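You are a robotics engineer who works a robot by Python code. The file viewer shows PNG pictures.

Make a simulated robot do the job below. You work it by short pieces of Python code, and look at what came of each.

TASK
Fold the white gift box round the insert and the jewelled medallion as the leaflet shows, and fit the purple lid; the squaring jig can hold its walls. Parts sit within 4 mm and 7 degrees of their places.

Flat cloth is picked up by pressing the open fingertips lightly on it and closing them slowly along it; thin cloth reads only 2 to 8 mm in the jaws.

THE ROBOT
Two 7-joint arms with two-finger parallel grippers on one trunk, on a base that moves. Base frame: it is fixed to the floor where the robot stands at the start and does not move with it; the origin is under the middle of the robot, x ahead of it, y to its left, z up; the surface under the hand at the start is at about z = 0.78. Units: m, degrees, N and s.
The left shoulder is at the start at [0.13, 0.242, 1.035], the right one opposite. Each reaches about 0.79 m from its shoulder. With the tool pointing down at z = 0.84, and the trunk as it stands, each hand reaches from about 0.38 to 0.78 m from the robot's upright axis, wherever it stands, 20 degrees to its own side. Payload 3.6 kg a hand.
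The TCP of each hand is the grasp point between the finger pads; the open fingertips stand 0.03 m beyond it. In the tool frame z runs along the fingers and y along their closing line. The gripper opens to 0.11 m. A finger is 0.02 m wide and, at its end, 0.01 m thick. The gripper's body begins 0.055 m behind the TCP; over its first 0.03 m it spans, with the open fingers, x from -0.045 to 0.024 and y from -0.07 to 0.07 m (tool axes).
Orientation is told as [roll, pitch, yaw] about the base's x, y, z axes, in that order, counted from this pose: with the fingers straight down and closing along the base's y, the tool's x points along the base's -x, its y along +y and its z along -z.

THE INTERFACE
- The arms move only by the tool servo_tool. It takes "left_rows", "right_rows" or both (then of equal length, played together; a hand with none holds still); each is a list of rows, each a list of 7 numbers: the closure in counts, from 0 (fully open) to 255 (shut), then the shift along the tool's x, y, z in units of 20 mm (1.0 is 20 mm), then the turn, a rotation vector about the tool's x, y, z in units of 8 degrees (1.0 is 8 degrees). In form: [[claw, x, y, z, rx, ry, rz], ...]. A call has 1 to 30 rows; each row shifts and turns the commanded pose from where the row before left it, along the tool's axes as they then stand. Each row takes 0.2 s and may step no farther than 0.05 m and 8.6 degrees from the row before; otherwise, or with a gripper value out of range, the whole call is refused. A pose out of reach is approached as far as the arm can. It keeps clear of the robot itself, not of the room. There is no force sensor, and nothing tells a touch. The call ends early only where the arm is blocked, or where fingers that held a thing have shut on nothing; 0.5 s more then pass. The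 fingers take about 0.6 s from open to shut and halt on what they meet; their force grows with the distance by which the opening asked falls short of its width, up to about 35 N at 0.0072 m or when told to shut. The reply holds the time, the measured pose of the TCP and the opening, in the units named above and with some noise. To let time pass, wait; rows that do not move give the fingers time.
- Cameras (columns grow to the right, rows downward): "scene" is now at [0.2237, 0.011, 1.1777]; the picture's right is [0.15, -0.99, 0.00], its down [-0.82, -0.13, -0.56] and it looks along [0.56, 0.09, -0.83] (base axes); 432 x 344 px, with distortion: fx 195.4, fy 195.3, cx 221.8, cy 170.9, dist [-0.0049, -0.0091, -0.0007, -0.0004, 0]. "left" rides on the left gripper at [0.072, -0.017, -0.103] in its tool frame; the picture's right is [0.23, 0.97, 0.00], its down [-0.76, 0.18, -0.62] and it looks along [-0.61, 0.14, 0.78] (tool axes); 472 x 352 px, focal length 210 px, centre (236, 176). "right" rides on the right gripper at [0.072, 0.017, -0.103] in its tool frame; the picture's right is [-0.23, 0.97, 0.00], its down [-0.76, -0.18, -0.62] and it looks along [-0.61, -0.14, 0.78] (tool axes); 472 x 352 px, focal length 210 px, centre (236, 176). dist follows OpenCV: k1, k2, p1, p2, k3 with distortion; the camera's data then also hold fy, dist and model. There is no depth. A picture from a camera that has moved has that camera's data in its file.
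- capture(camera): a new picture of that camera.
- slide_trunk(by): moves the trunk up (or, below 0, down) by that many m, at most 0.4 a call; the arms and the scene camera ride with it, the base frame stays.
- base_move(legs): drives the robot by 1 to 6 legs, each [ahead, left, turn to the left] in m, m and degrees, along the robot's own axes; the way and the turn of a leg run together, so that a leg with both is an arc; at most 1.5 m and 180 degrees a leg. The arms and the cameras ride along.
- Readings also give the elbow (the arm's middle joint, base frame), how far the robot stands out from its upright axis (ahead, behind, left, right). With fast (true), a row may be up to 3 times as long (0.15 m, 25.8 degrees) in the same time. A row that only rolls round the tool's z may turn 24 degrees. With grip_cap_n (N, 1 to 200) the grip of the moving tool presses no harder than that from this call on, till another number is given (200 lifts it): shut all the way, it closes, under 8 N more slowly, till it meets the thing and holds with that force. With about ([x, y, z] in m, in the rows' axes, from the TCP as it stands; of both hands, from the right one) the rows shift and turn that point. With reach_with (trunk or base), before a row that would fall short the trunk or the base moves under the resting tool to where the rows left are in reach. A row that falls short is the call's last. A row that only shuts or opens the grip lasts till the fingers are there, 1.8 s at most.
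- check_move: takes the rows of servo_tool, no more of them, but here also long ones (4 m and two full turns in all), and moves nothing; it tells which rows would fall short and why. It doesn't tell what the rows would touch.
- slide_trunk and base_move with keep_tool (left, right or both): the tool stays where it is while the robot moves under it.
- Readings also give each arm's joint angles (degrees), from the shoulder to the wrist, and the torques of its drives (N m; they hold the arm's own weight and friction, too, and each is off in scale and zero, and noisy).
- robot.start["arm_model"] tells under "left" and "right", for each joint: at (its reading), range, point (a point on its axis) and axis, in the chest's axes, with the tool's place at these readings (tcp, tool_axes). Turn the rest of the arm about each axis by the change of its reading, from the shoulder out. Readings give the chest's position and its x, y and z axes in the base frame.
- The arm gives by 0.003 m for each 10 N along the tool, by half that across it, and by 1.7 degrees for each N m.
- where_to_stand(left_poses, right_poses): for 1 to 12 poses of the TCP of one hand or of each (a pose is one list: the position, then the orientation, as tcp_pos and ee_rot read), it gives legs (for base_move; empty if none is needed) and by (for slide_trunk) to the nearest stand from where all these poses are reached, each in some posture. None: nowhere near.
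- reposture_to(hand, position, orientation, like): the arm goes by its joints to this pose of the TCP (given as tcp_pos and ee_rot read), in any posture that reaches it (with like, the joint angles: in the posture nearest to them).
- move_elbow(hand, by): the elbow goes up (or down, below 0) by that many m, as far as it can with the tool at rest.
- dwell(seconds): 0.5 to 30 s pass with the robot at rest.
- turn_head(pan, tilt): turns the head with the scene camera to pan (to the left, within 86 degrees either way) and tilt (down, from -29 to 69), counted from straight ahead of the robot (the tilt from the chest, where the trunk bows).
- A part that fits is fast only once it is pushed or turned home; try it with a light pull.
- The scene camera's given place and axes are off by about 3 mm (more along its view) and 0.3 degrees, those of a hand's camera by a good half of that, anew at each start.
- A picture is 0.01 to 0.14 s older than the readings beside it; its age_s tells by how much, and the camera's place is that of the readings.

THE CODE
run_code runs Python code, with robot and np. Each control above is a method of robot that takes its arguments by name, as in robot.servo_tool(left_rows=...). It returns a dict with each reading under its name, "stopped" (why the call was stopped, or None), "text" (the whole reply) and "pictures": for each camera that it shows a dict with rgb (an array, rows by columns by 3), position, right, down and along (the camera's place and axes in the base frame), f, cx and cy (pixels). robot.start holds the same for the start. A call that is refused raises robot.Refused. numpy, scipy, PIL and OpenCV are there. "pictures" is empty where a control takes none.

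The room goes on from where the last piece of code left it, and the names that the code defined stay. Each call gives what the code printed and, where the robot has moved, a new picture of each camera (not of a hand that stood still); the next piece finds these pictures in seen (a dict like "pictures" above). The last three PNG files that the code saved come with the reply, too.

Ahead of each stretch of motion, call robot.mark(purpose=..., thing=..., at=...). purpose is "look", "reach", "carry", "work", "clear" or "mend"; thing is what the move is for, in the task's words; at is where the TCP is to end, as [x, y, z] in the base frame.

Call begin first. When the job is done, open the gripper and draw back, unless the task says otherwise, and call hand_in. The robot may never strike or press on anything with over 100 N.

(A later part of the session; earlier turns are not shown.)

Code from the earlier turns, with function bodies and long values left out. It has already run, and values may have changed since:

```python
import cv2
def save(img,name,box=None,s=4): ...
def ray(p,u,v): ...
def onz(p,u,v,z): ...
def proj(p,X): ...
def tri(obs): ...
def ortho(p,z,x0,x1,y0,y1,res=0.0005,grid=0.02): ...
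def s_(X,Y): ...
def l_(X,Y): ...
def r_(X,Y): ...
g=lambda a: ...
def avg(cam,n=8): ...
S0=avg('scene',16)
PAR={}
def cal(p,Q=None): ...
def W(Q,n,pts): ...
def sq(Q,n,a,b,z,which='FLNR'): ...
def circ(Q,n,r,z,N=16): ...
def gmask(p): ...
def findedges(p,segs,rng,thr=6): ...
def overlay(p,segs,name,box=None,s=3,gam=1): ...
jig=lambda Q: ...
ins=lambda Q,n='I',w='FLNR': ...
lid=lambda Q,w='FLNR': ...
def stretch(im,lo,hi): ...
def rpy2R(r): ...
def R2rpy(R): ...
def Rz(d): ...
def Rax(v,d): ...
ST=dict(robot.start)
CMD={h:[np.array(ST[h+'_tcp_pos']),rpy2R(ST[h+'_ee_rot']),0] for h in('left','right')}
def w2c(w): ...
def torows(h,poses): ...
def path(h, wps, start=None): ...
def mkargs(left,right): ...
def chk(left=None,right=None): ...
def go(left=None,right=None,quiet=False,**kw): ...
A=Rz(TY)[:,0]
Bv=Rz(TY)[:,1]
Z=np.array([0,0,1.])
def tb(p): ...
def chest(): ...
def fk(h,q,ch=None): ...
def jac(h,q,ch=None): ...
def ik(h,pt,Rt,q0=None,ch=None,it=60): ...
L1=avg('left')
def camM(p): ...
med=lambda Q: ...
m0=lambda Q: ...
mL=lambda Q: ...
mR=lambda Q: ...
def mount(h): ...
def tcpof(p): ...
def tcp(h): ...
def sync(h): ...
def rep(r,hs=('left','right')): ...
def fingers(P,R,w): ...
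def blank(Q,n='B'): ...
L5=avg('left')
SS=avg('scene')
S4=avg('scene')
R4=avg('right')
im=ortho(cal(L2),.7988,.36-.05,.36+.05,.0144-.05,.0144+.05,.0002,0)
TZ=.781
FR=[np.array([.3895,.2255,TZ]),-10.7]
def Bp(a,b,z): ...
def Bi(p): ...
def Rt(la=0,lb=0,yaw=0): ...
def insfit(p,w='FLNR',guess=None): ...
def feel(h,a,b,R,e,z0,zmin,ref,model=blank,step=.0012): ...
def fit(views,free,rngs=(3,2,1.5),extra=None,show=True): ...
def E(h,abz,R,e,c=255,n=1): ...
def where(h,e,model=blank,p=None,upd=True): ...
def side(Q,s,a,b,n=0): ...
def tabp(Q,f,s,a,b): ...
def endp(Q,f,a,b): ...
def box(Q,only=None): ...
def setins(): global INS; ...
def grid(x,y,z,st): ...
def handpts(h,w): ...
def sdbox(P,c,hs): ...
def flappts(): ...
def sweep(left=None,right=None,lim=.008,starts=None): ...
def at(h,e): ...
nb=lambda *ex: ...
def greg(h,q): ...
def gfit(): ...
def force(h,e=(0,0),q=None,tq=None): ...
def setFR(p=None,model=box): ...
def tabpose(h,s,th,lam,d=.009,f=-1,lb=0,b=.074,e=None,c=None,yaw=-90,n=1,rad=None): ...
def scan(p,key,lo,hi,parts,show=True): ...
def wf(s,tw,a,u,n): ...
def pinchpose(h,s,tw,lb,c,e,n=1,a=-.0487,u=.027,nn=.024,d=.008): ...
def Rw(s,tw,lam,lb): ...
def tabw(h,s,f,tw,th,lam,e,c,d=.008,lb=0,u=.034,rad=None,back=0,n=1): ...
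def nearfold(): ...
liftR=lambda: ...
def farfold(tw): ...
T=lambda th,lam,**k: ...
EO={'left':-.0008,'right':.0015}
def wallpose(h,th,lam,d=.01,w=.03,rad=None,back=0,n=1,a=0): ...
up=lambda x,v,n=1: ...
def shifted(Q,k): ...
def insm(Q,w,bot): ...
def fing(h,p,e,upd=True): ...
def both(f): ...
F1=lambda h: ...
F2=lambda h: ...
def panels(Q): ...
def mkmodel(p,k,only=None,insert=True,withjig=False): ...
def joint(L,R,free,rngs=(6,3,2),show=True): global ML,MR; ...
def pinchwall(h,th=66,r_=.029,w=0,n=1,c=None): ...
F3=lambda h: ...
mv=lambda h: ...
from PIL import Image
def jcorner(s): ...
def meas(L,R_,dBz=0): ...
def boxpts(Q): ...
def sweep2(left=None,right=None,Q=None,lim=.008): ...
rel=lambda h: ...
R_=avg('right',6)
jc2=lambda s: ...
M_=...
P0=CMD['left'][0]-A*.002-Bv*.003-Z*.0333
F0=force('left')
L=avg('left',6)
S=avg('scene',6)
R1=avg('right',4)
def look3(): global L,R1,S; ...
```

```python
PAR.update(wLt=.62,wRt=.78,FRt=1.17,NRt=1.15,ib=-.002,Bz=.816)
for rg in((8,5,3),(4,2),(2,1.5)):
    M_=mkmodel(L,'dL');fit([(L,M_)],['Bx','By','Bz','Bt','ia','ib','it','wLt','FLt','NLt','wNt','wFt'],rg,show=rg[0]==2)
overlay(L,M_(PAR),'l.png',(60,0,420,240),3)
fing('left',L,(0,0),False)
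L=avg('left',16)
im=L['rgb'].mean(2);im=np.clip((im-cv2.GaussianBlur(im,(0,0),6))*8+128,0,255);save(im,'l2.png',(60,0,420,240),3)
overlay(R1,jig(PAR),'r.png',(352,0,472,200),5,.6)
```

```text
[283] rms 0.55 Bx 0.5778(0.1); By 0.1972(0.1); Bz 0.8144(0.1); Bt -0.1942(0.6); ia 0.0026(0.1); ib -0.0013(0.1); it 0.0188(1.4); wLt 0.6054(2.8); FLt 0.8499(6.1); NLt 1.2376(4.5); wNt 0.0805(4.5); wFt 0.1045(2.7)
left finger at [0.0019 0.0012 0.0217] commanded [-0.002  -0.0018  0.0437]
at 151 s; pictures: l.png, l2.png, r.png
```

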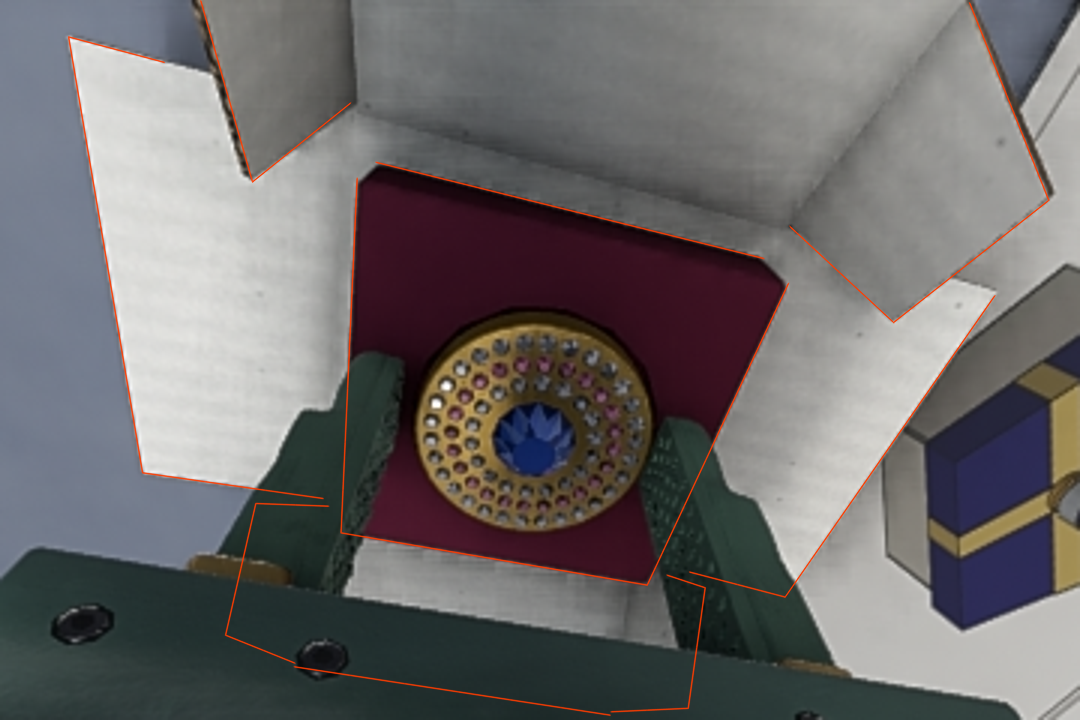

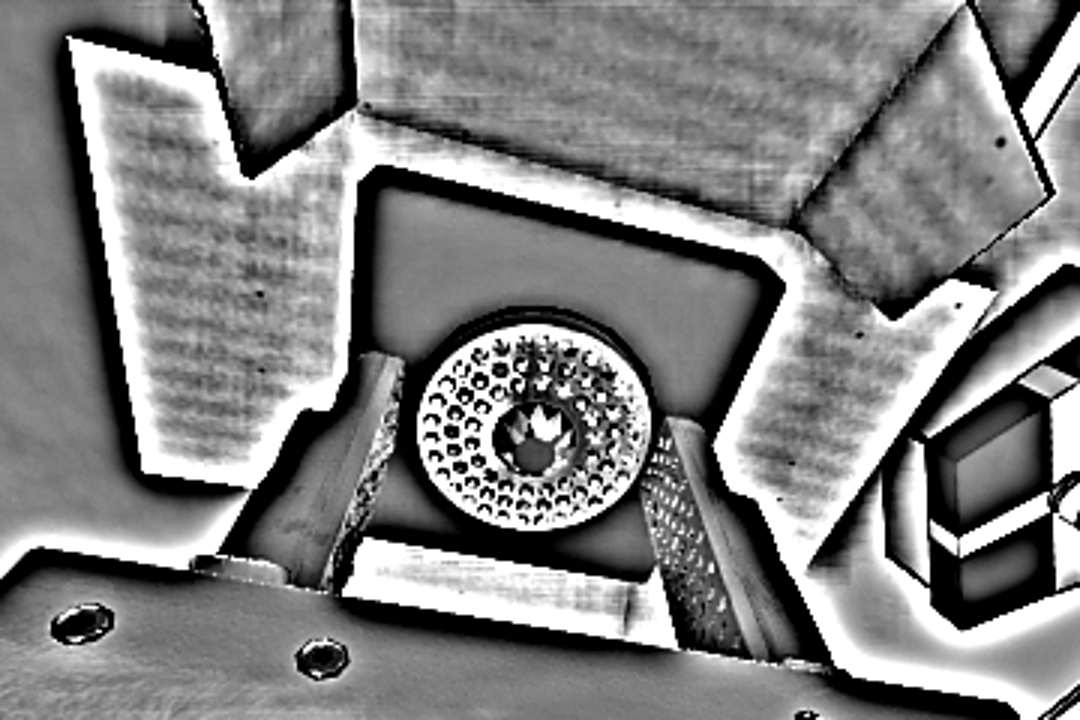

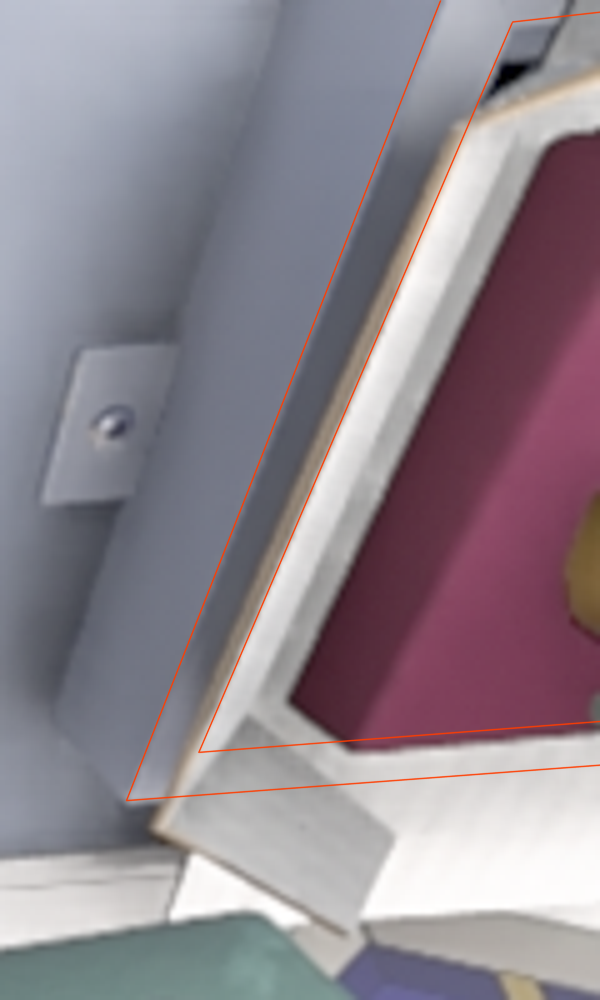

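```python
pics={k:v for k,v in list(globals().items()) if isinstance(v,dict) and 'rgb' in v}
jc=np.array([.582,.197,.80])
for k,p in pics.items():
    try:
        uv=proj(p,jc[None])[0];print(k,p.get('cam'),Bi(p['position']).round(2),uv.round(0))
    except Exception as e:print(k,e)
import os;print(sorted(f for f in os.listdir('.') if f.endswith('png')))
```

```text
v None [-0.16  0.01  0.34] [186. 123.]
S0 scene [-0.32 -0.25  0.4 ] [174. 133.]
L0 left [-0.07  0.11  0.22] [199.  93.]
R0 right [-0.07 -0.12  0.22] [271.  91.]
S scene [-0.36 -0.02  0.4 ] [213. 136.]
S1 scene [-0.32 -0.25  0.4 ] [174. 133.]
L1 left [-0.2  -0.22  0.19] [425. 215.]
R1 right [-0.07 -0.2   0.21] [471.  81.]
R right [-0.25 -0.1   0.2 ] [285. 214.]
p right [-0.07 -0.12  0.22] [271.  91.]
L2 left [-0.26 -0.23  0.14] [404. 288.]
S2 scene [-0.32 -0.25  0.4 ] [174. 133.]
L3 left [-0.27 -0.03  0.15] [207. 278.]
S3 scene [-0.32 -0.25  0.4 ] [174. 133.]
L4 left [-0.27 -0.03  0.14] [206. 284.]
L5 left [-0.23 -0.06  0.23] [208. 207.]
R2 right [ 0.17 -0.35  0.13] [-105.  767.]
R3 right [-0.12 -0.29  0.22] [510. 139.]
SS scene [-0.38 -0.2   0.4 ] [401. 218.]
S4 scene [-0.42 -0.02  0.4 ] [214. 121.]
R4 right [-0.24 -0.09  0.22] [336. 204.]
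R5 right [-0.27  0.    0.18] [276. 249.]
L left [-0.02  0.07  0.19] [239. 122.]
LC left [-0.35  0.09  0.17] [173. 272.]
RC right [-0.35 -0.12  0.17] [309. 264.]
R_ right [-0.07 -0.2   0.21] [471.  82.]
['a.png', 'b.png', 'c.png', 'dL.png', 'dR.png', 'l.png', 'l2.png', 'r.png', 's.png']
at 151 s; pictures: none, as the robot has not moved
```

```python
def crop(p,half,s,gam=.55,c=None):
    uv=proj(cal(p),(jc if c is None else c)[None])[0];b=(int(uv[0]-half),int(uv[1]-half),int(uv[0]-half)+2*half,int(uv[1]-half)+2*half)
    im=Image.fromarray((255*(np.asarray(p['rgb'])/255.)**gam).astype(np.uint8)).crop(b);return np.array(im.resize((s,s),Image.BICUBIC))
Image.fromarray(np.hstack([crop(L5,70,700),crop(R4,70,700)])).save('a.png')
Image.fromarray(np.hstack([crop(S0,40,700),crop(S4,40,700)])).save('b.png')
Image.fromarray(np.hstack([crop(L1,70,700),crop(SS,45,700)])).save('c.png')
```

```text
at 151 s; pictures: a.png, b.png, c.png
```

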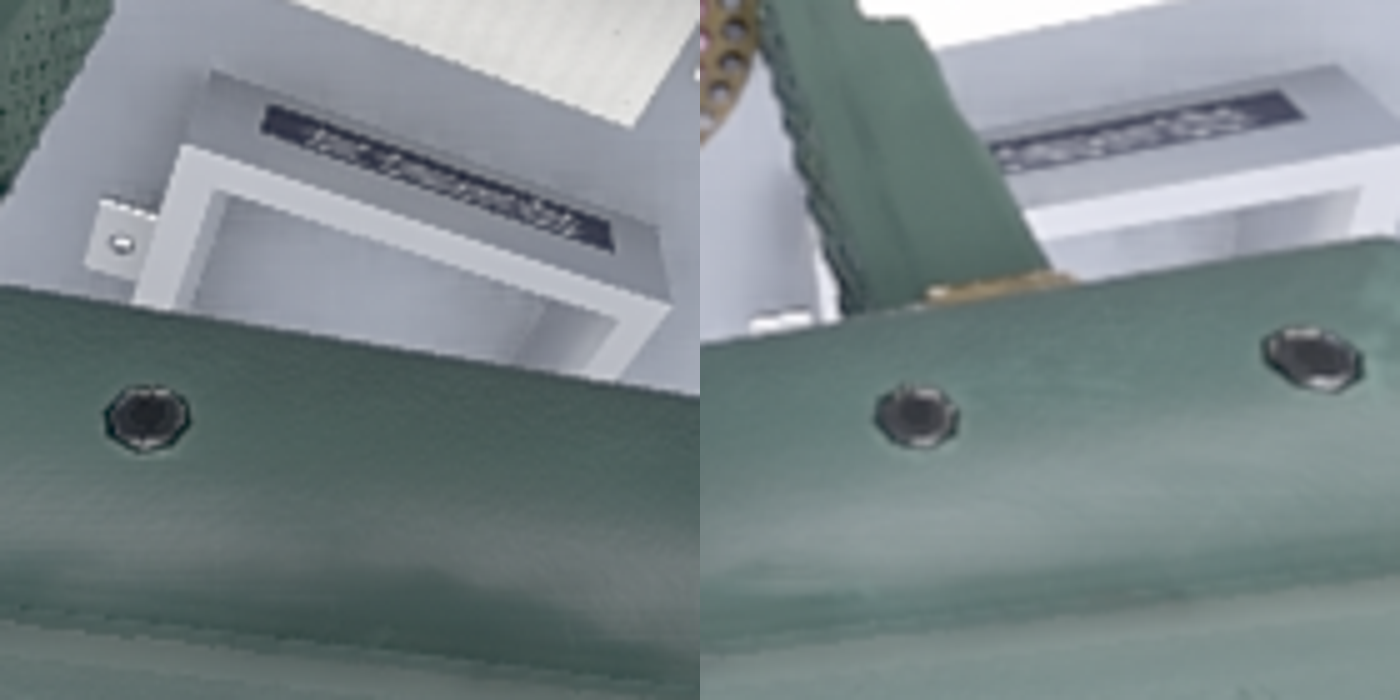

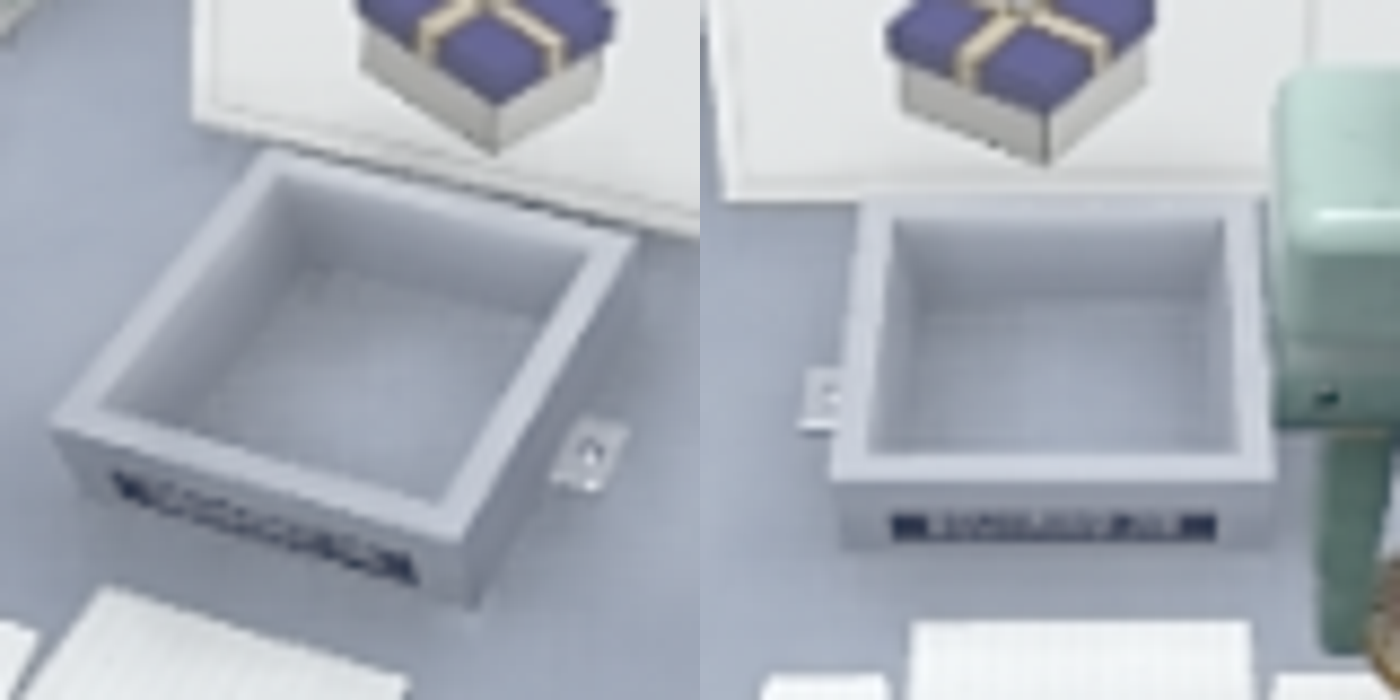

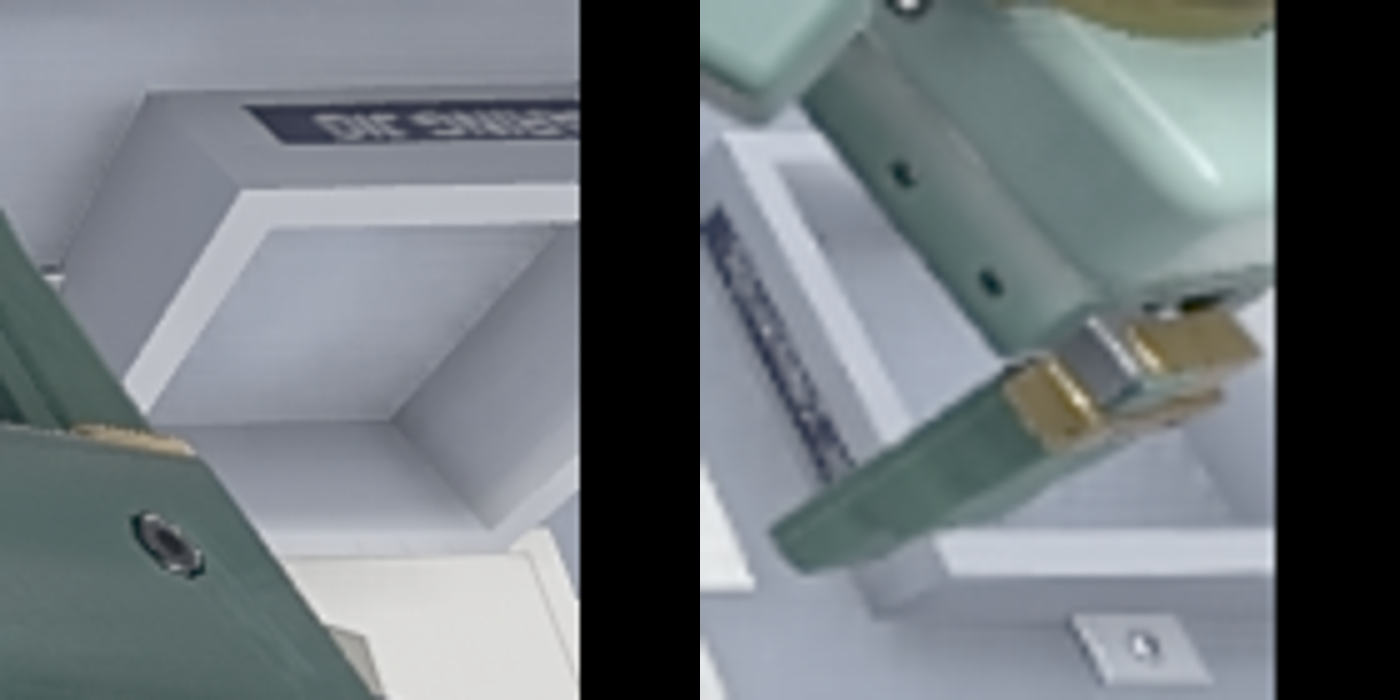

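```python
sync('left')
print(Bi(CMD['left'][0]),R2rpy(CMD['left'][1]),CMD['left'][2])
YW={'left':-135,'right':45};SGN={'left':1,'right':-1}
def vpose(h,Ea,Eb,w,z,n=1,yaw=None,lean=0):
    s=SGN[h];R=Rt(0,0,YW[h] if yaw is None else yaw);Rb=Rz(FR[1]).T@R
    c=np.array([Rb@[-.01,y*w/2+EO[h],0] for y in(1,-1)])*s
    t=s*np.array([Ea-c[:,0].max(),Eb-c[:,1].max(),0])
    return E(h,(t[0],t[1],z),R,(0,0),w2c(w),n)
for h in('left','right'):
    pp=path(h,[E(h,Bi(CMD[h][0])*[1,1,0]+[0,0,.09],CMD[h][1],(0,0),0),vpose(h,.103,.096,.11,.09),vpose(h,.103,.096,.11,.024),vpose(h,.051,.051,.05,.058),vpose(h,.051,.051,.05,.04)])
    print(h,len(pp));chk(**{h:pp})
save(L['rgb'],'a.png',(332,60,472,240),5);save(S['rgb'],'b.png',(165,60,265,130),10);save(R_['rgb'],'c.png',(180,120,472,220),4)
```

```text
[-0.001  -0.0008  0.0822] [  -0.428     0.0801 -100.6201] 115.90909090909092
left 12
every row is in reach
right 11
right hand would fall short: row 6, 10 (row 6: joint 7 at its end (1 is at the shoulder); short by 0.031 m and 8.0 degrees; the last pose is in reach with the trunk moved by -0.1 m; with reach_with the robot looks for a place from which the rows are in reach)
at 151 s; pictures: scene, a.png, b.png, c.png
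```

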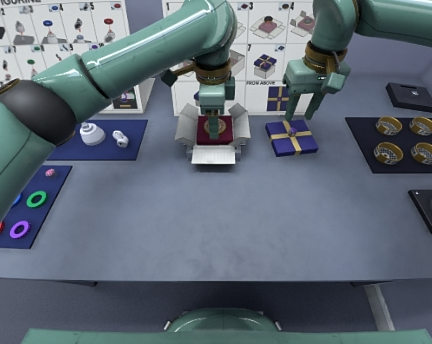

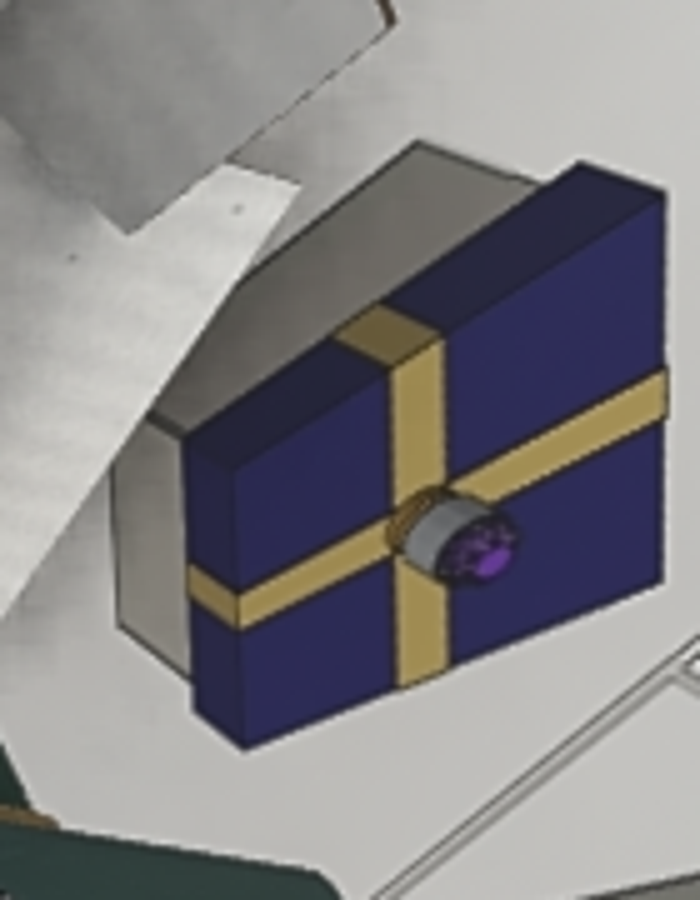

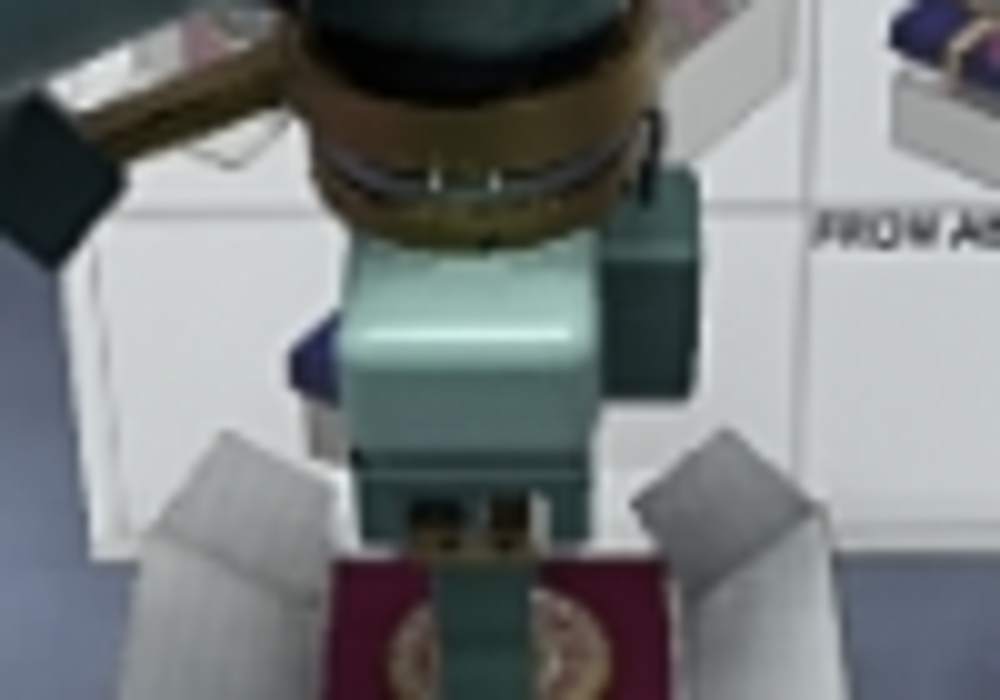

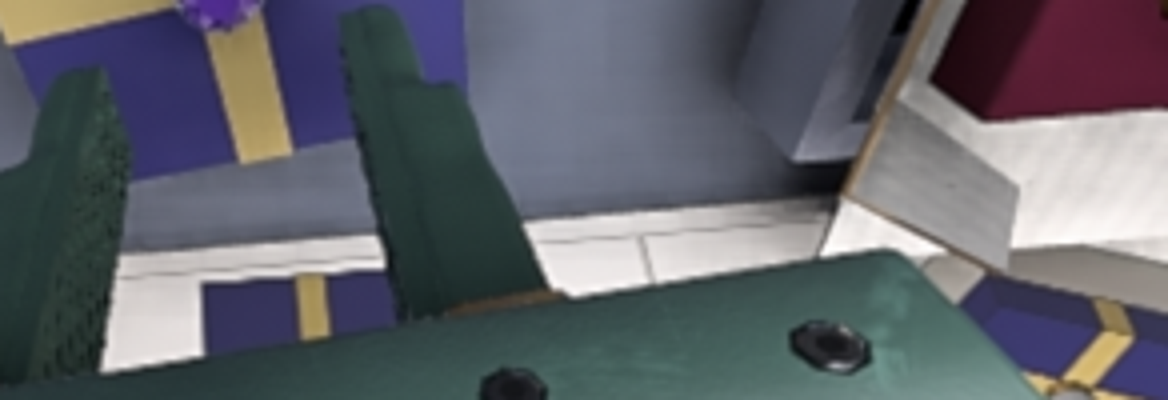

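```python
for o in([(cal(L),447.7,91.7),(cal(S),193.8,98.3)],[(cal(L),415.1,87.7),(cal(S),195.5,104.5)],[(cal(L),409.5,126.9),(cal(R_),458.2,198.2)]):
    X,e=tri(o);q=Bi(X);print(q,np.round(e,4),'a at z=.024:',q[0]-(q[2]-.024)*.75)
print([Bi(onz(cal(R_),u,v,TZ+.002)) for u,v in((180+530/4-.5,120+220/4-.5),(180+830/4-.5,120+196/4-.5))],[Bi(onz(cal(S),u,v,TZ+.002)) for u,v in((173.8,115.3),(260,114.3))])
for yaw in(45,40,35,30):
  for Ea,Eb,w,z in((.103,.093,.11,.08),(.103,.093,.11,.024),(.07,.07,.07,.056),(.051,.051,.05,.058),(.051,.051,.05,.04)):
    p_,Rr,_,_=vpose('right',Ea,Eb,w,z,yaw=yaw);q,e,el=ik('right',p_,Rr);print(yaw,Ea,z,q,e,el.round(2))
for q0 in([110,28,-89,88,80,-85,-10],[110,28,-89,88,110,-110,0]):
  for Ea,Eb,w,z in((.103,.093,.11,.024),(.051,.051,.05,.04)):
    p_,Rr,_,_=vpose('right',Ea,Eb,w,z);print('flip',ik('right',p_,Rr,q0))
for Ea,Eb,w,z in((.103,.093,.11,.024),(.051,.051,.05,.04)):
    p_,Rr,_,_=vpose('left',Ea,Eb,w,z);print('left',ik('left',p_,Rr))
print(ST['right_elbow'])
```

```text
[0.1238 0.0594 0.0462] [0.0012 0.0012] a at z=.024: 0.1071828212097912
[0.1125 0.0553 0.0335] [0.0014 0.0014] a at z=.024: 0.10535590202872547
[0.1196 0.033  0.0425] [0.0004 0.0004] a at z=.024: 0.1056758692784663
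[array([ 0.1033, -0.1174,  0.002 ]), array([ 0.1024, -0.027 ,  0.002 ])] [array([0.1048, 0.1226, 0.002 ]), array([ 0.1088, -0.137 ,  0.002 ])]
45 0.103 0.08 [ 132.   15. -111.   97.  -94.   89. -172.] 5.0 [ 0.35 -0.09  1.15]
45 0.103 0.024 [ 126.   15. -114.   97.  -98.   83. -172.] 0.5 [ 0.36 -0.09  1.12]
45 0.07 0.056 [ 129.   12. -113.   91.  -94.   86. -172.] 6.6 [ 0.36 -0.07  1.13]
45 0.051 0.058 [ 128.    9. -113.   86.  -93.   87. -172.] 9.1 [ 0.37 -0.06  1.13]
45 0.051 0.04 [ 127.    9. -114.   86.  -94.   85. -172.] 7.7 [ 0.37 -0.06  1.12]
40 0.103 0.08 [ 130.   16. -108.   97.  -97.   91. -171.] 0.0 [ 0.35 -0.09  1.14]
40 0.103 0.024 [ 125.   15. -112.   98. -100.   84. -167.] 0.0 [ 0.36 -0.09  1.11]
40 0.07 0.056 [ 127.   13. -111.   92.  -97.   88. -172.] 1.1 [ 0.36 -0.07  1.13]
40 0.051 0.058 [ 127.   10. -111.   87.  -95.   88. -172.] 3.6 [ 0.37 -0.06  1.13]
40 0.051 0.04 [ 125.    9. -112.   87.  -96.   86. -172.] 2.3 [ 0.37 -0.06  1.12]
35 0.103 0.08 [ 129.   15. -107.   98.  -98.   92. -165.] 0.0 [ 0.36 -0.09  1.14]
35 0.103 0.024 [ 124.   14. -111.   98. -101.   85. -161.] 0.0 [ 0.37 -0.08  1.11]
35 0.07 0.056 [ 126.   13. -109.   92.  -98.   89. -168.] 0.0 [ 0.36 -0.07  1.12]
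35 0.051 0.058 [ 126.   10. -109.   87.  -98.   90. -170.] 0.0 [ 0.37 -0.06  1.12]
35 0.051 0.04 [ 124.   10. -110.   87.  -98.   88. -169.] 0.0 [ 0.37 -0.06  1.11]
30 0.103 0.08 [ 128.   15. -106.   98.  -99.   93. -159.] 0.0 [ 0.36 -0.09  1.13]
30 0.103 0.024 [ 123.   14. -109.   99. -103.   86. -155.] 0.0 [ 0.37 -0.08  1.1 ]
30 0.07 0.056 [ 126.   13. -108.   92. -100.   90. -162.] 0.0 [ 0.37 -0.07  1.12]
30 0.051 0.058 [ 125.   10. -108.   87.  -99.   91. -165.] 0.0 [ 0.37 -0.06  1.12]
30 0.051 0.04 [ 123.   10. -109.   87. -100.   89. -164.] 0.0 [ 0.37 -0.06  1.11]
flip (array([ 110.,   18.,  -94.,   97.,  124., -104.,   67.]), np.float64(0.0), array([ 0.3669, -0.1043,  1.0424]))
flip (array([ 110.,   13.,  -92.,   86.,  127., -108.,   63.]), np.float64(0.0), array([ 0.3776, -0.0764,  1.0448]))
flip (array([ 110.,   18.,  -94.,   97.,  124., -104.,   67.]), np.float64(0.0), array([ 0.3669, -0.1042,  1.0427]))
flip (array([ 110.,   13.,  -92.,   86.,  127., -108.,   63.]), np.float64(0.0), array([ 0.3776, -0.0764,  1.0452]))
left (array([  99.,   11.,  -74.,   58.,  116., -120.,  -49.]), np.float64(0.0), array([0.4814, 0.4677, 0.9941]))
left (array([ 102.,   13.,  -79.,   68.,  122., -119.,  -40.]), np.float64(0.0), array([0.4839, 0.4785, 1.0096]))
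[0.314, -0.1747, 1.0991]
at 151 s; pictures: none, as the robot has not moved
```

```python
robot.mark(purpose='mend',thing='draw the white gift box clear of the leaflet to fold its end walls by hand',at=list(map(float,CMD['left'][0]-A*.026)))
Lb4=L
go(path('left',[(CMD['left'][0]+Z*.0008-A*.001,None,None,1),(CMD['left'][0]+Z*.0008-A*.005,None,None,2)]))
look3()
PAR['Bx']-=.003
for rg in((8,5,3),(4,2),(2,1.5)):
    M_=mkmodel(L,'dL');fit([(L,M_)],['Bx','By','Bz','Bt','ia','ib','it','wLt','FLt','NLt','wNt','wFt'],rg,show=rg[0]==2)
overlay(L,M_(PAR),'l.png',(60,0,420,240),3)
```

```text
left [0.576  0.1993 0.8631] [  -0.2    0.2 -100.6] w 0.0598 err mm [ 0.8  0.3 -0.9] rot err [ 0.08 -0.24  0.02] read-cam [ 0.3 -1.8  1.6] 
   q [99.8, 10.1, -73.9, 77.8, 125.1, -128.5, 21.7] tq [14.22, -0.73, 4.82, 1.72, 0.35, 0.2, 0.12]
F [2.4 0.4 6.2] tcp [-0.0053 -0.0004  0.0821] cmd [-0.006  -0.0008  0.083 ]
[281] rms 0.63 Bx 0.5740(0.1); By 0.1985(0.1); Bz 0.8144(0.1); Bt -0.1944(0.6); ia 0.0026(0.1); ib -0.0012(0.1); it 0.0192(1.4); wLt 0.6070(3.0); FLt 0.8423(7.0); NLt 1.2331(4.6); wNt 0.0339(4.5); wFt 0.0802(2.7)
at 152 s; pictures: scene, left, s.png, r.png, l.png
```

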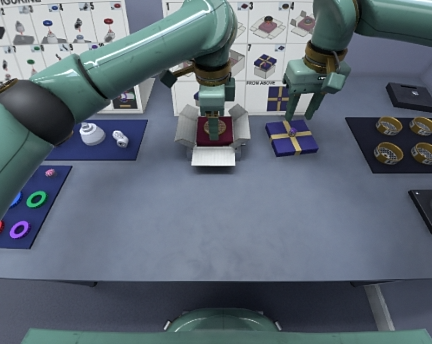

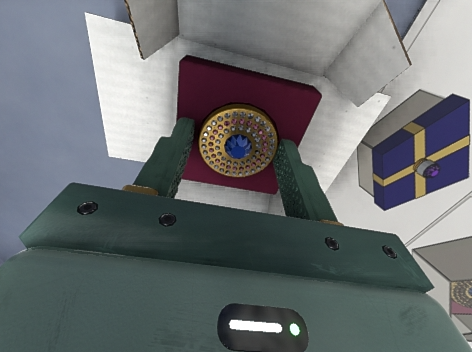

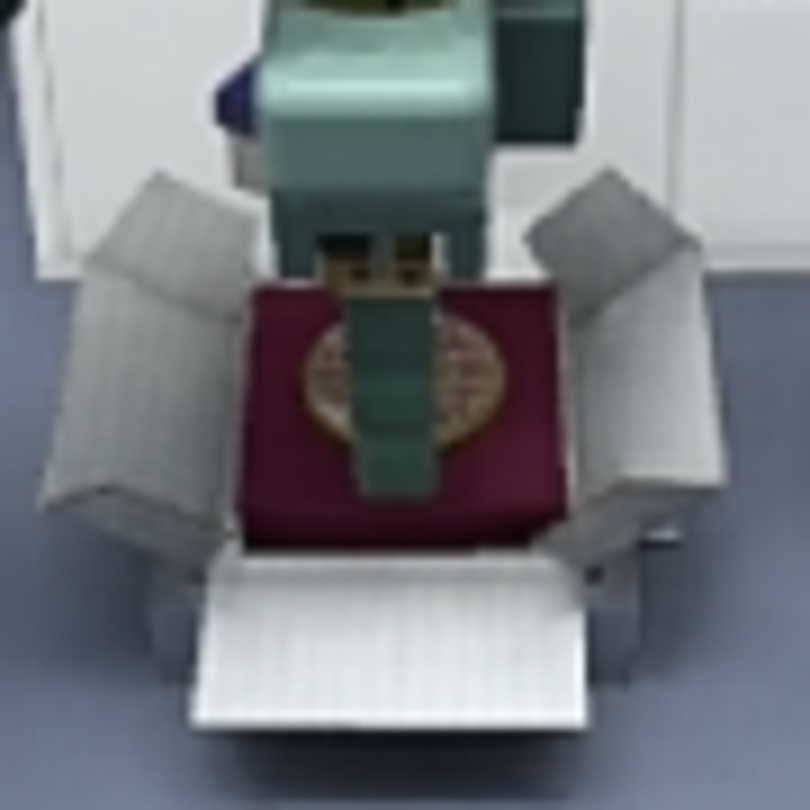

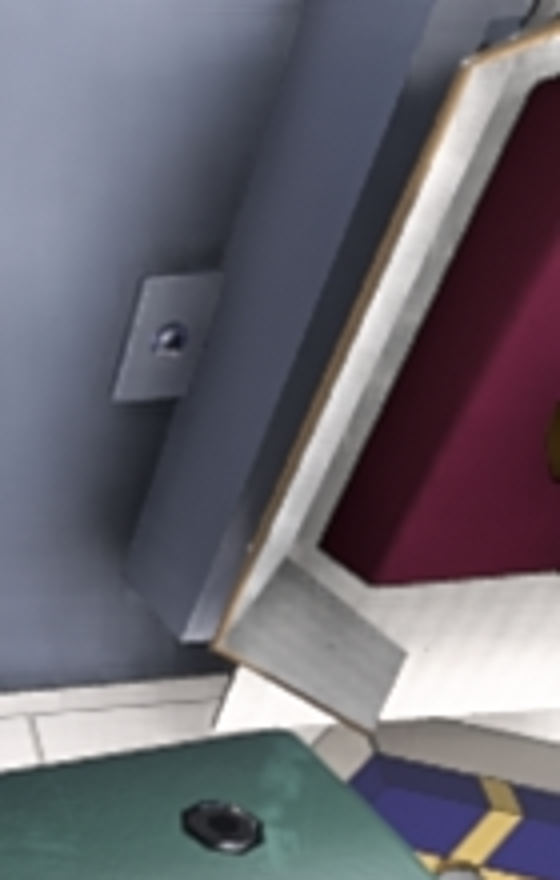

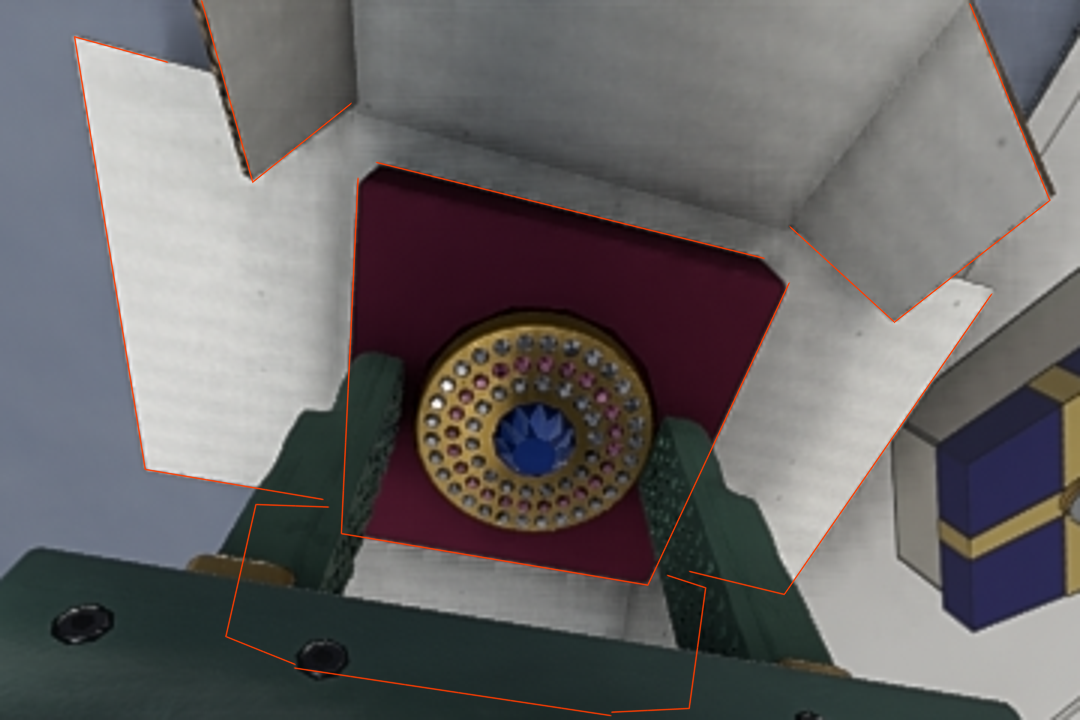

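```python
go(path('left',[(CMD['left'][0]+Z*.0003-A*.022,None,None,5)]))
look3()
PAR['Bx']-=.022*A[0];PAR['By']-=.022*A[1]
for rg in((8,5,3),(4,2),(2,1.5)):
    M_=mkmodel(L,'dL');fit([(L,M_)],['Bx','By','Bz','Bt','ia','ib','it','wLt','FLt','NLt','wNt','wFt'],rg,show=rg[0]==2)
overlay(L,M_(PAR),'l.png',(60,0,420,240),3)
print(Bi([PAR['Bx'],PAR['By'],PAR['Bz']]))
```

```text
left [0.5542 0.2035 0.864 ] [  -0.1    0.1 -100.6] w 0.0598 err mm [ 0.6  0.4 -0.3] rot err [-0.02 -0.37 -0.01] read-cam [ 1.6 -2.   1.5] 
   q [100.2, 12.3, -75.5, 84.5, 126.6, -127.6, 26.0] tq [13.37, -0.25, 5.2, 0.58, 0.13, 0.02, 0.0]
F [ 1.1 -0.1  6.6] tcp [-0.0275 -0.0003  0.083 ] cmd [-0.028  -0.0008  0.0833]
[135] rms 0.64 Bx 0.5467(0.2); By 0.2063(0.2); Bz 0.8153(0.1); Bt -0.2454(2.5); ia 0.0090(0.2); ib -0.0032(0.2); it 0.0723(2.9); wLt 0.7454(12.5); FLt 0.2429(16.1); NLt 1.4900(12.2); wNt 0.2608(200.0); wFt 0.0387(8.6)
[-0.0353  0.0011  0.0343]
at 153 s; pictures: scene, left, s.png, r.png, l.png
```

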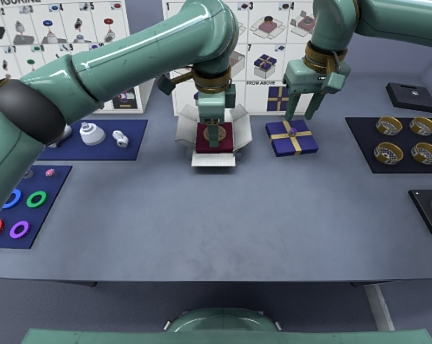

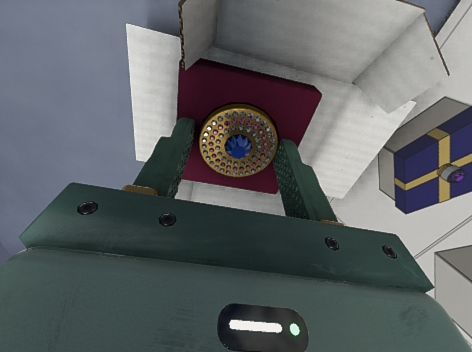

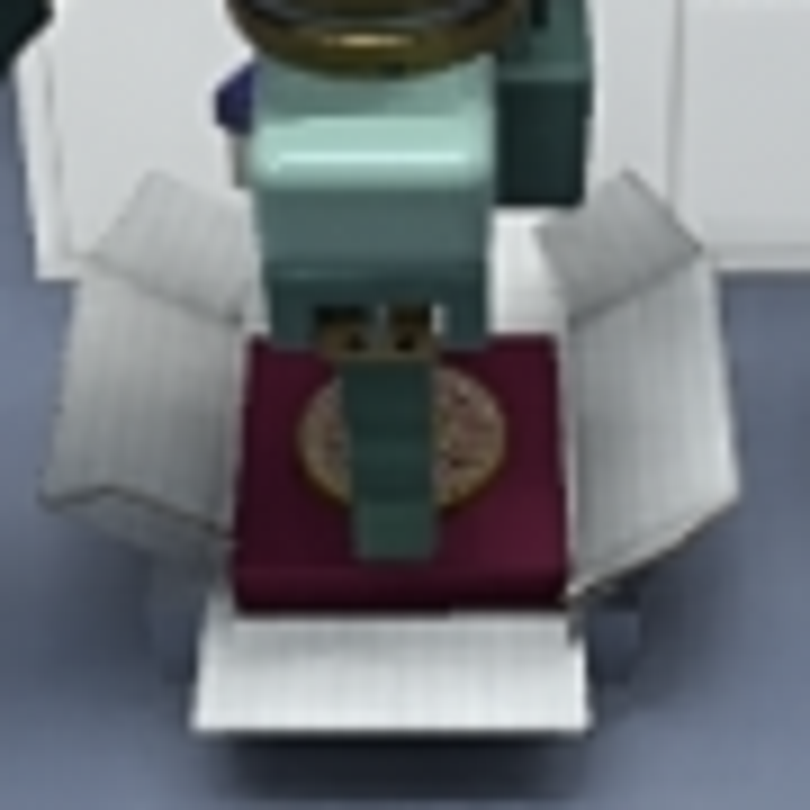

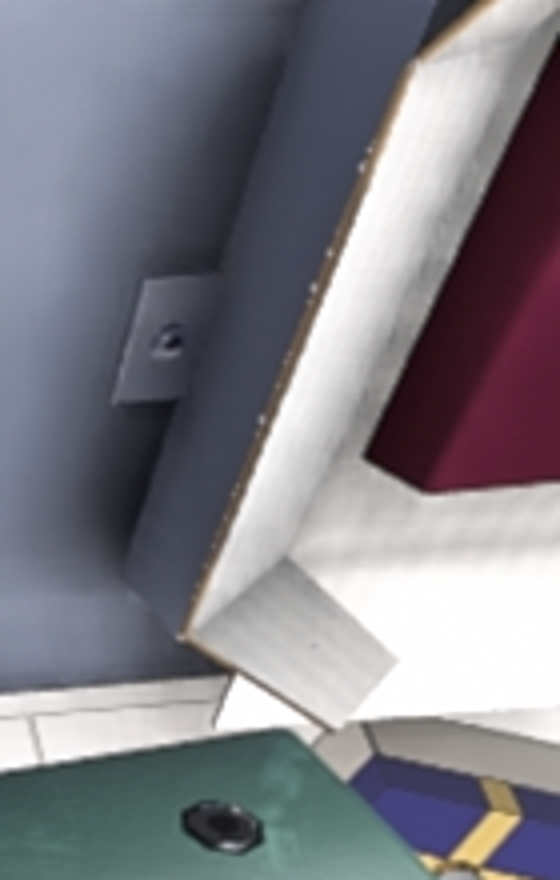

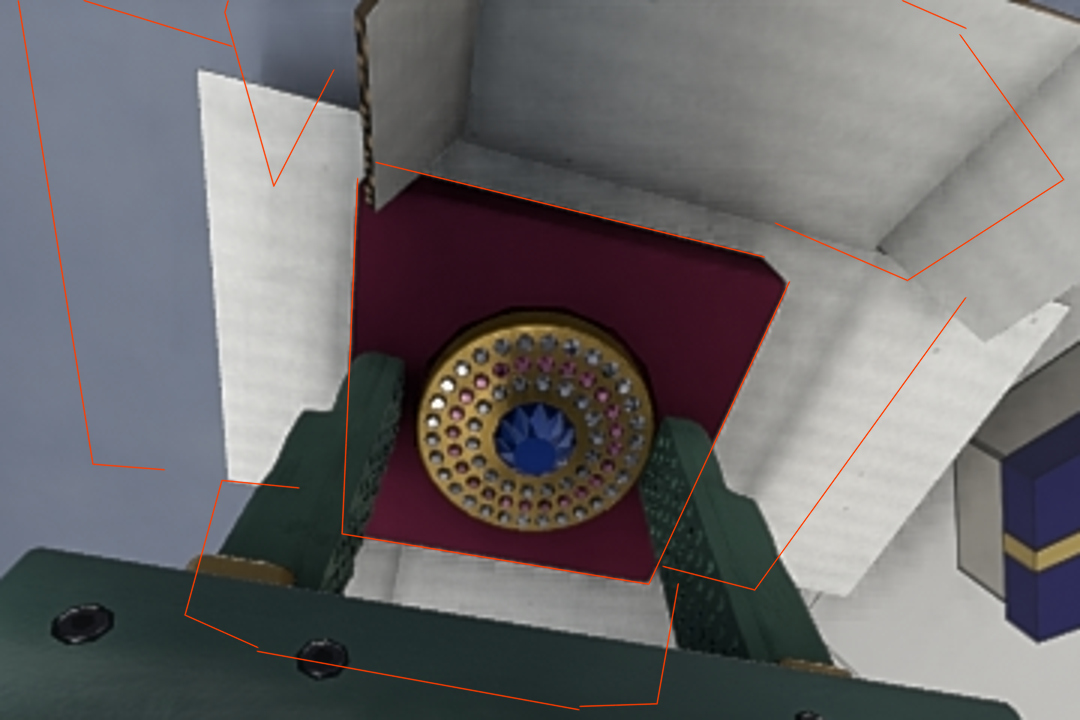

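```python
def fitL(da=0,dia=0,name='l.png'):
    PAR['Bx']+=da*A[0];PAR['By']+=da*A[1];PAR['ia']+=dia
    for rg in((10,7,4),(5,3,2),(2,1.5)):
        M_=mkmodel(L,'dL');fit([(L,M_)],['Bx','By','Bz','Bt','ia','ib','it','wLt','FLt','NLt','wNt','wFt'],rg,show=rg[0]==2)
    overlay(L,M_(PAR),name,(60,0,440,240),3);print('box',Bi([PAR['Bx'],PAR['By'],PAR['Bz']]))
PAR.update(Bx=.573,By=.1987,Bz=.815,Bt=-.194,ia=-.0185,ib=-.0012,it=.019,wLt=.6,FLt=.85,NLt=1.23,wNt=.03,wFt=.05)
fitL(name='a.png')
robot.mark(purpose='mend',thing='slide the insert back to the middle of the base',at=list(map(float,CMD['left'][0]+A*.03)))
go(path('left',[(CMD['left'][0]-Z*.0003+A*.015,None,None,4)]))
look3();fitL(.0115,.0035)
```

```text
[288] rms 0.65 Bx 0.5735(0.1); By 0.1990(0.1); Bz 0.8153(0.1); Bt -0.1904(0.7); ia -0.0189(0.1); ib -0.0015(0.1); it 0.0173(1.8); wLt 0.5995(3.8); FLt 0.8743(7.2); NLt 1.2290(5.6); wNt -0.0128(6.6); wFt 0.0563(2.4)
box [-0.0076 -0.0011  0.0343]
left [0.5669 0.2011 0.8643] [  -0.2    0.1 -100.9] w 0.0599 err mm [-1.4  0.8  0.3] rot err [-0.07 -0.24 -0.25] read-cam [ 0.3 -1.5  0.1] 
   q [100.2, 11.1, -74.9, 80.6, 125.8, -127.8, 23.3] tq [14.25, 0.56, 5.55, 0.46, -0.66, -0.16, 0.03]
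F [-3.   0.7  6.5] tcp [-0.0145 -0.0003  0.0833] cmd [-0.013  -0.0008  0.083 ]
[259] rms 0.64 Bx 0.5862(0.1); By 0.1963(0.1); Bz 0.8156(0.1); Bt -0.1946(0.8); ia -0.0191(0.1); ib -0.0014(0.1); it 0.0180(1.8); wLt 0.5894(4.2); FLt 0.8239(8.5); NLt 1.1648(6.5); wNt 0.0119(7.0); wFt 0.0509(2.4)
box [ 0.0054 -0.0014  0.0346]
at 154 s; pictures: scene, left, s.png, r.png, l.png
```

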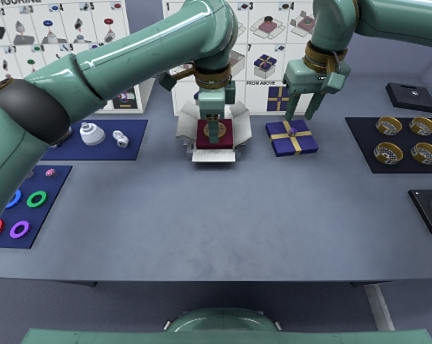

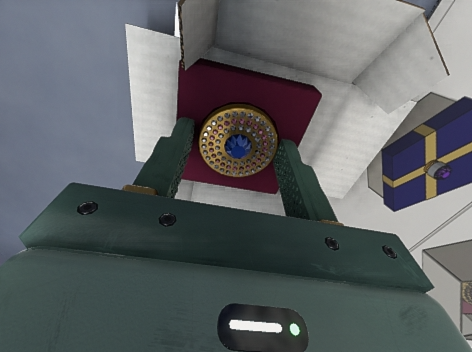

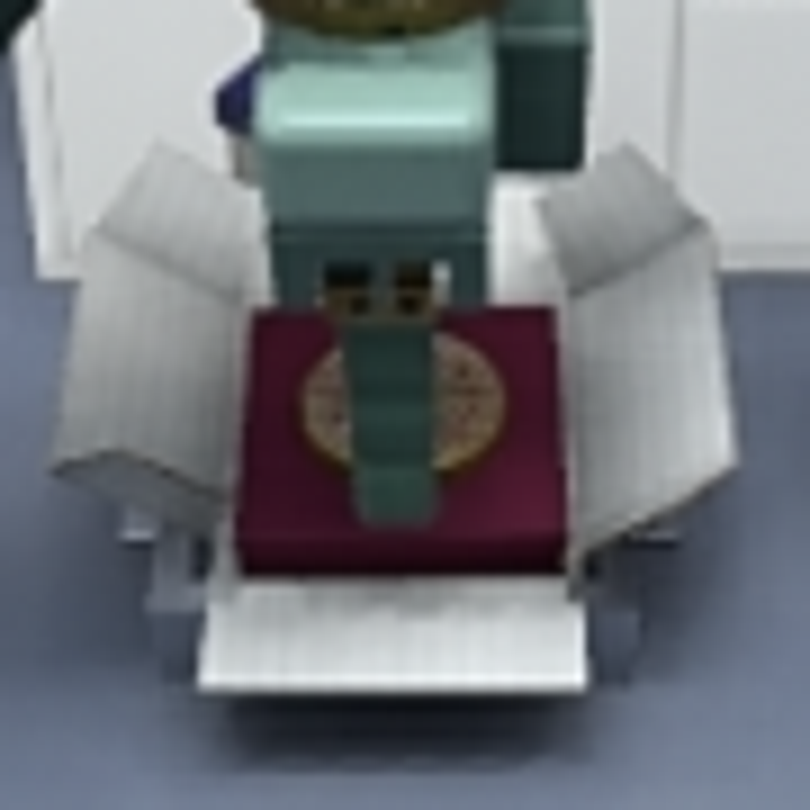

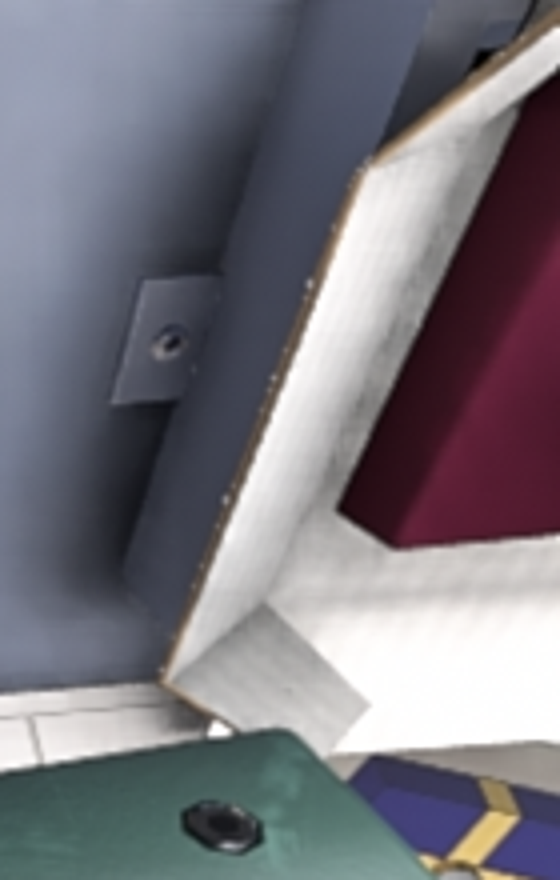

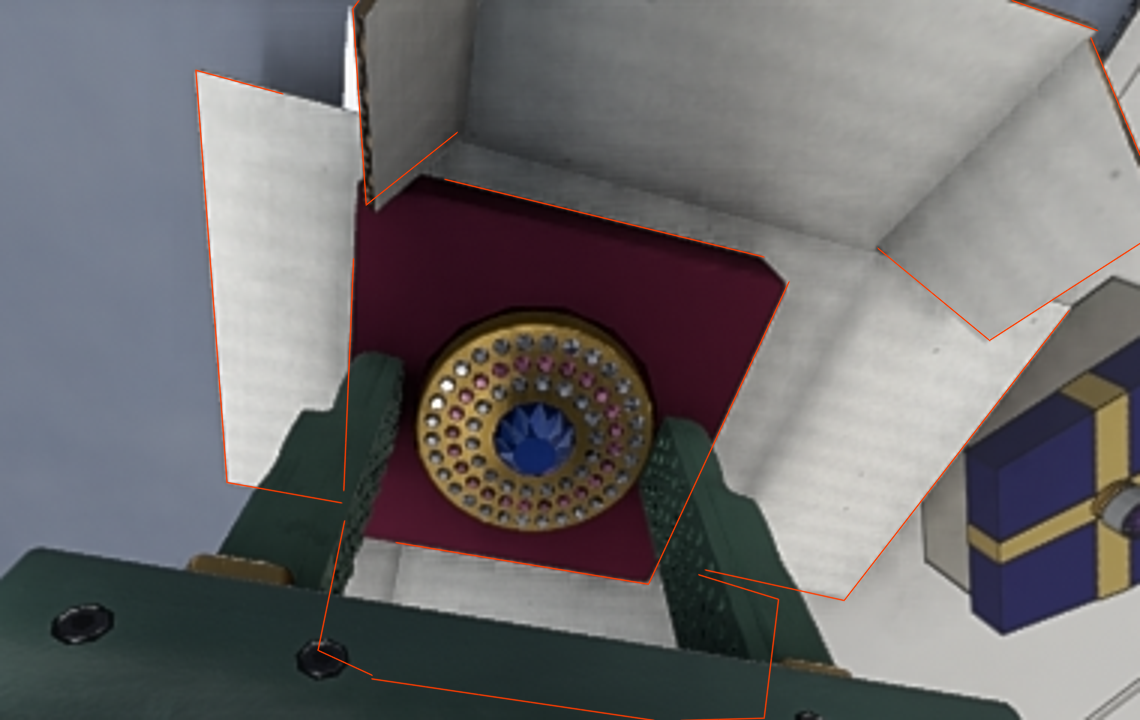

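```python
go(path('left',[(CMD['left'][0]-Z*.0005+A*.003,None,None,2)]))
look3();fitL(.001,.001)
```

```text
left [0.5719 0.2006 0.8648] [  -0.1    0.1 -100.8] w 0.0598 err mm [0.6 0.9 1.3] rot err [-0.02 -0.35 -0.13] read-cam [-0.5 -1.2 -0.9] 
   q [100.1, 10.7, -74.7, 79.6, 125.4, -127.8, 22.6] tq [13.71, -0.15, 5.15, -0.28, -0.72, -0.15, -0.01]
F [-3.8  1.2  8.3] tcp [-0.0095  0.0002  0.0838] cmd [-0.01   -0.0008  0.0825]
[260] rms 0.64 Bx 0.5875(0.1); By 0.1965(0.1); Bz 0.8163(0.1); Bt -0.1929(0.8); ia -0.0154(0.1); ib -0.0012(0.1); it 0.0179(1.8); wLt 0.5930(4.7); FLt 0.8134(9.5); NLt 1.1639(6.5); wNt 0.0302(6.7); wFt 0.0561(2.5)
box [ 0.0066 -0.0009  0.0353]
at 155 s; pictures: scene, left, s.png, r.png, l.png
```

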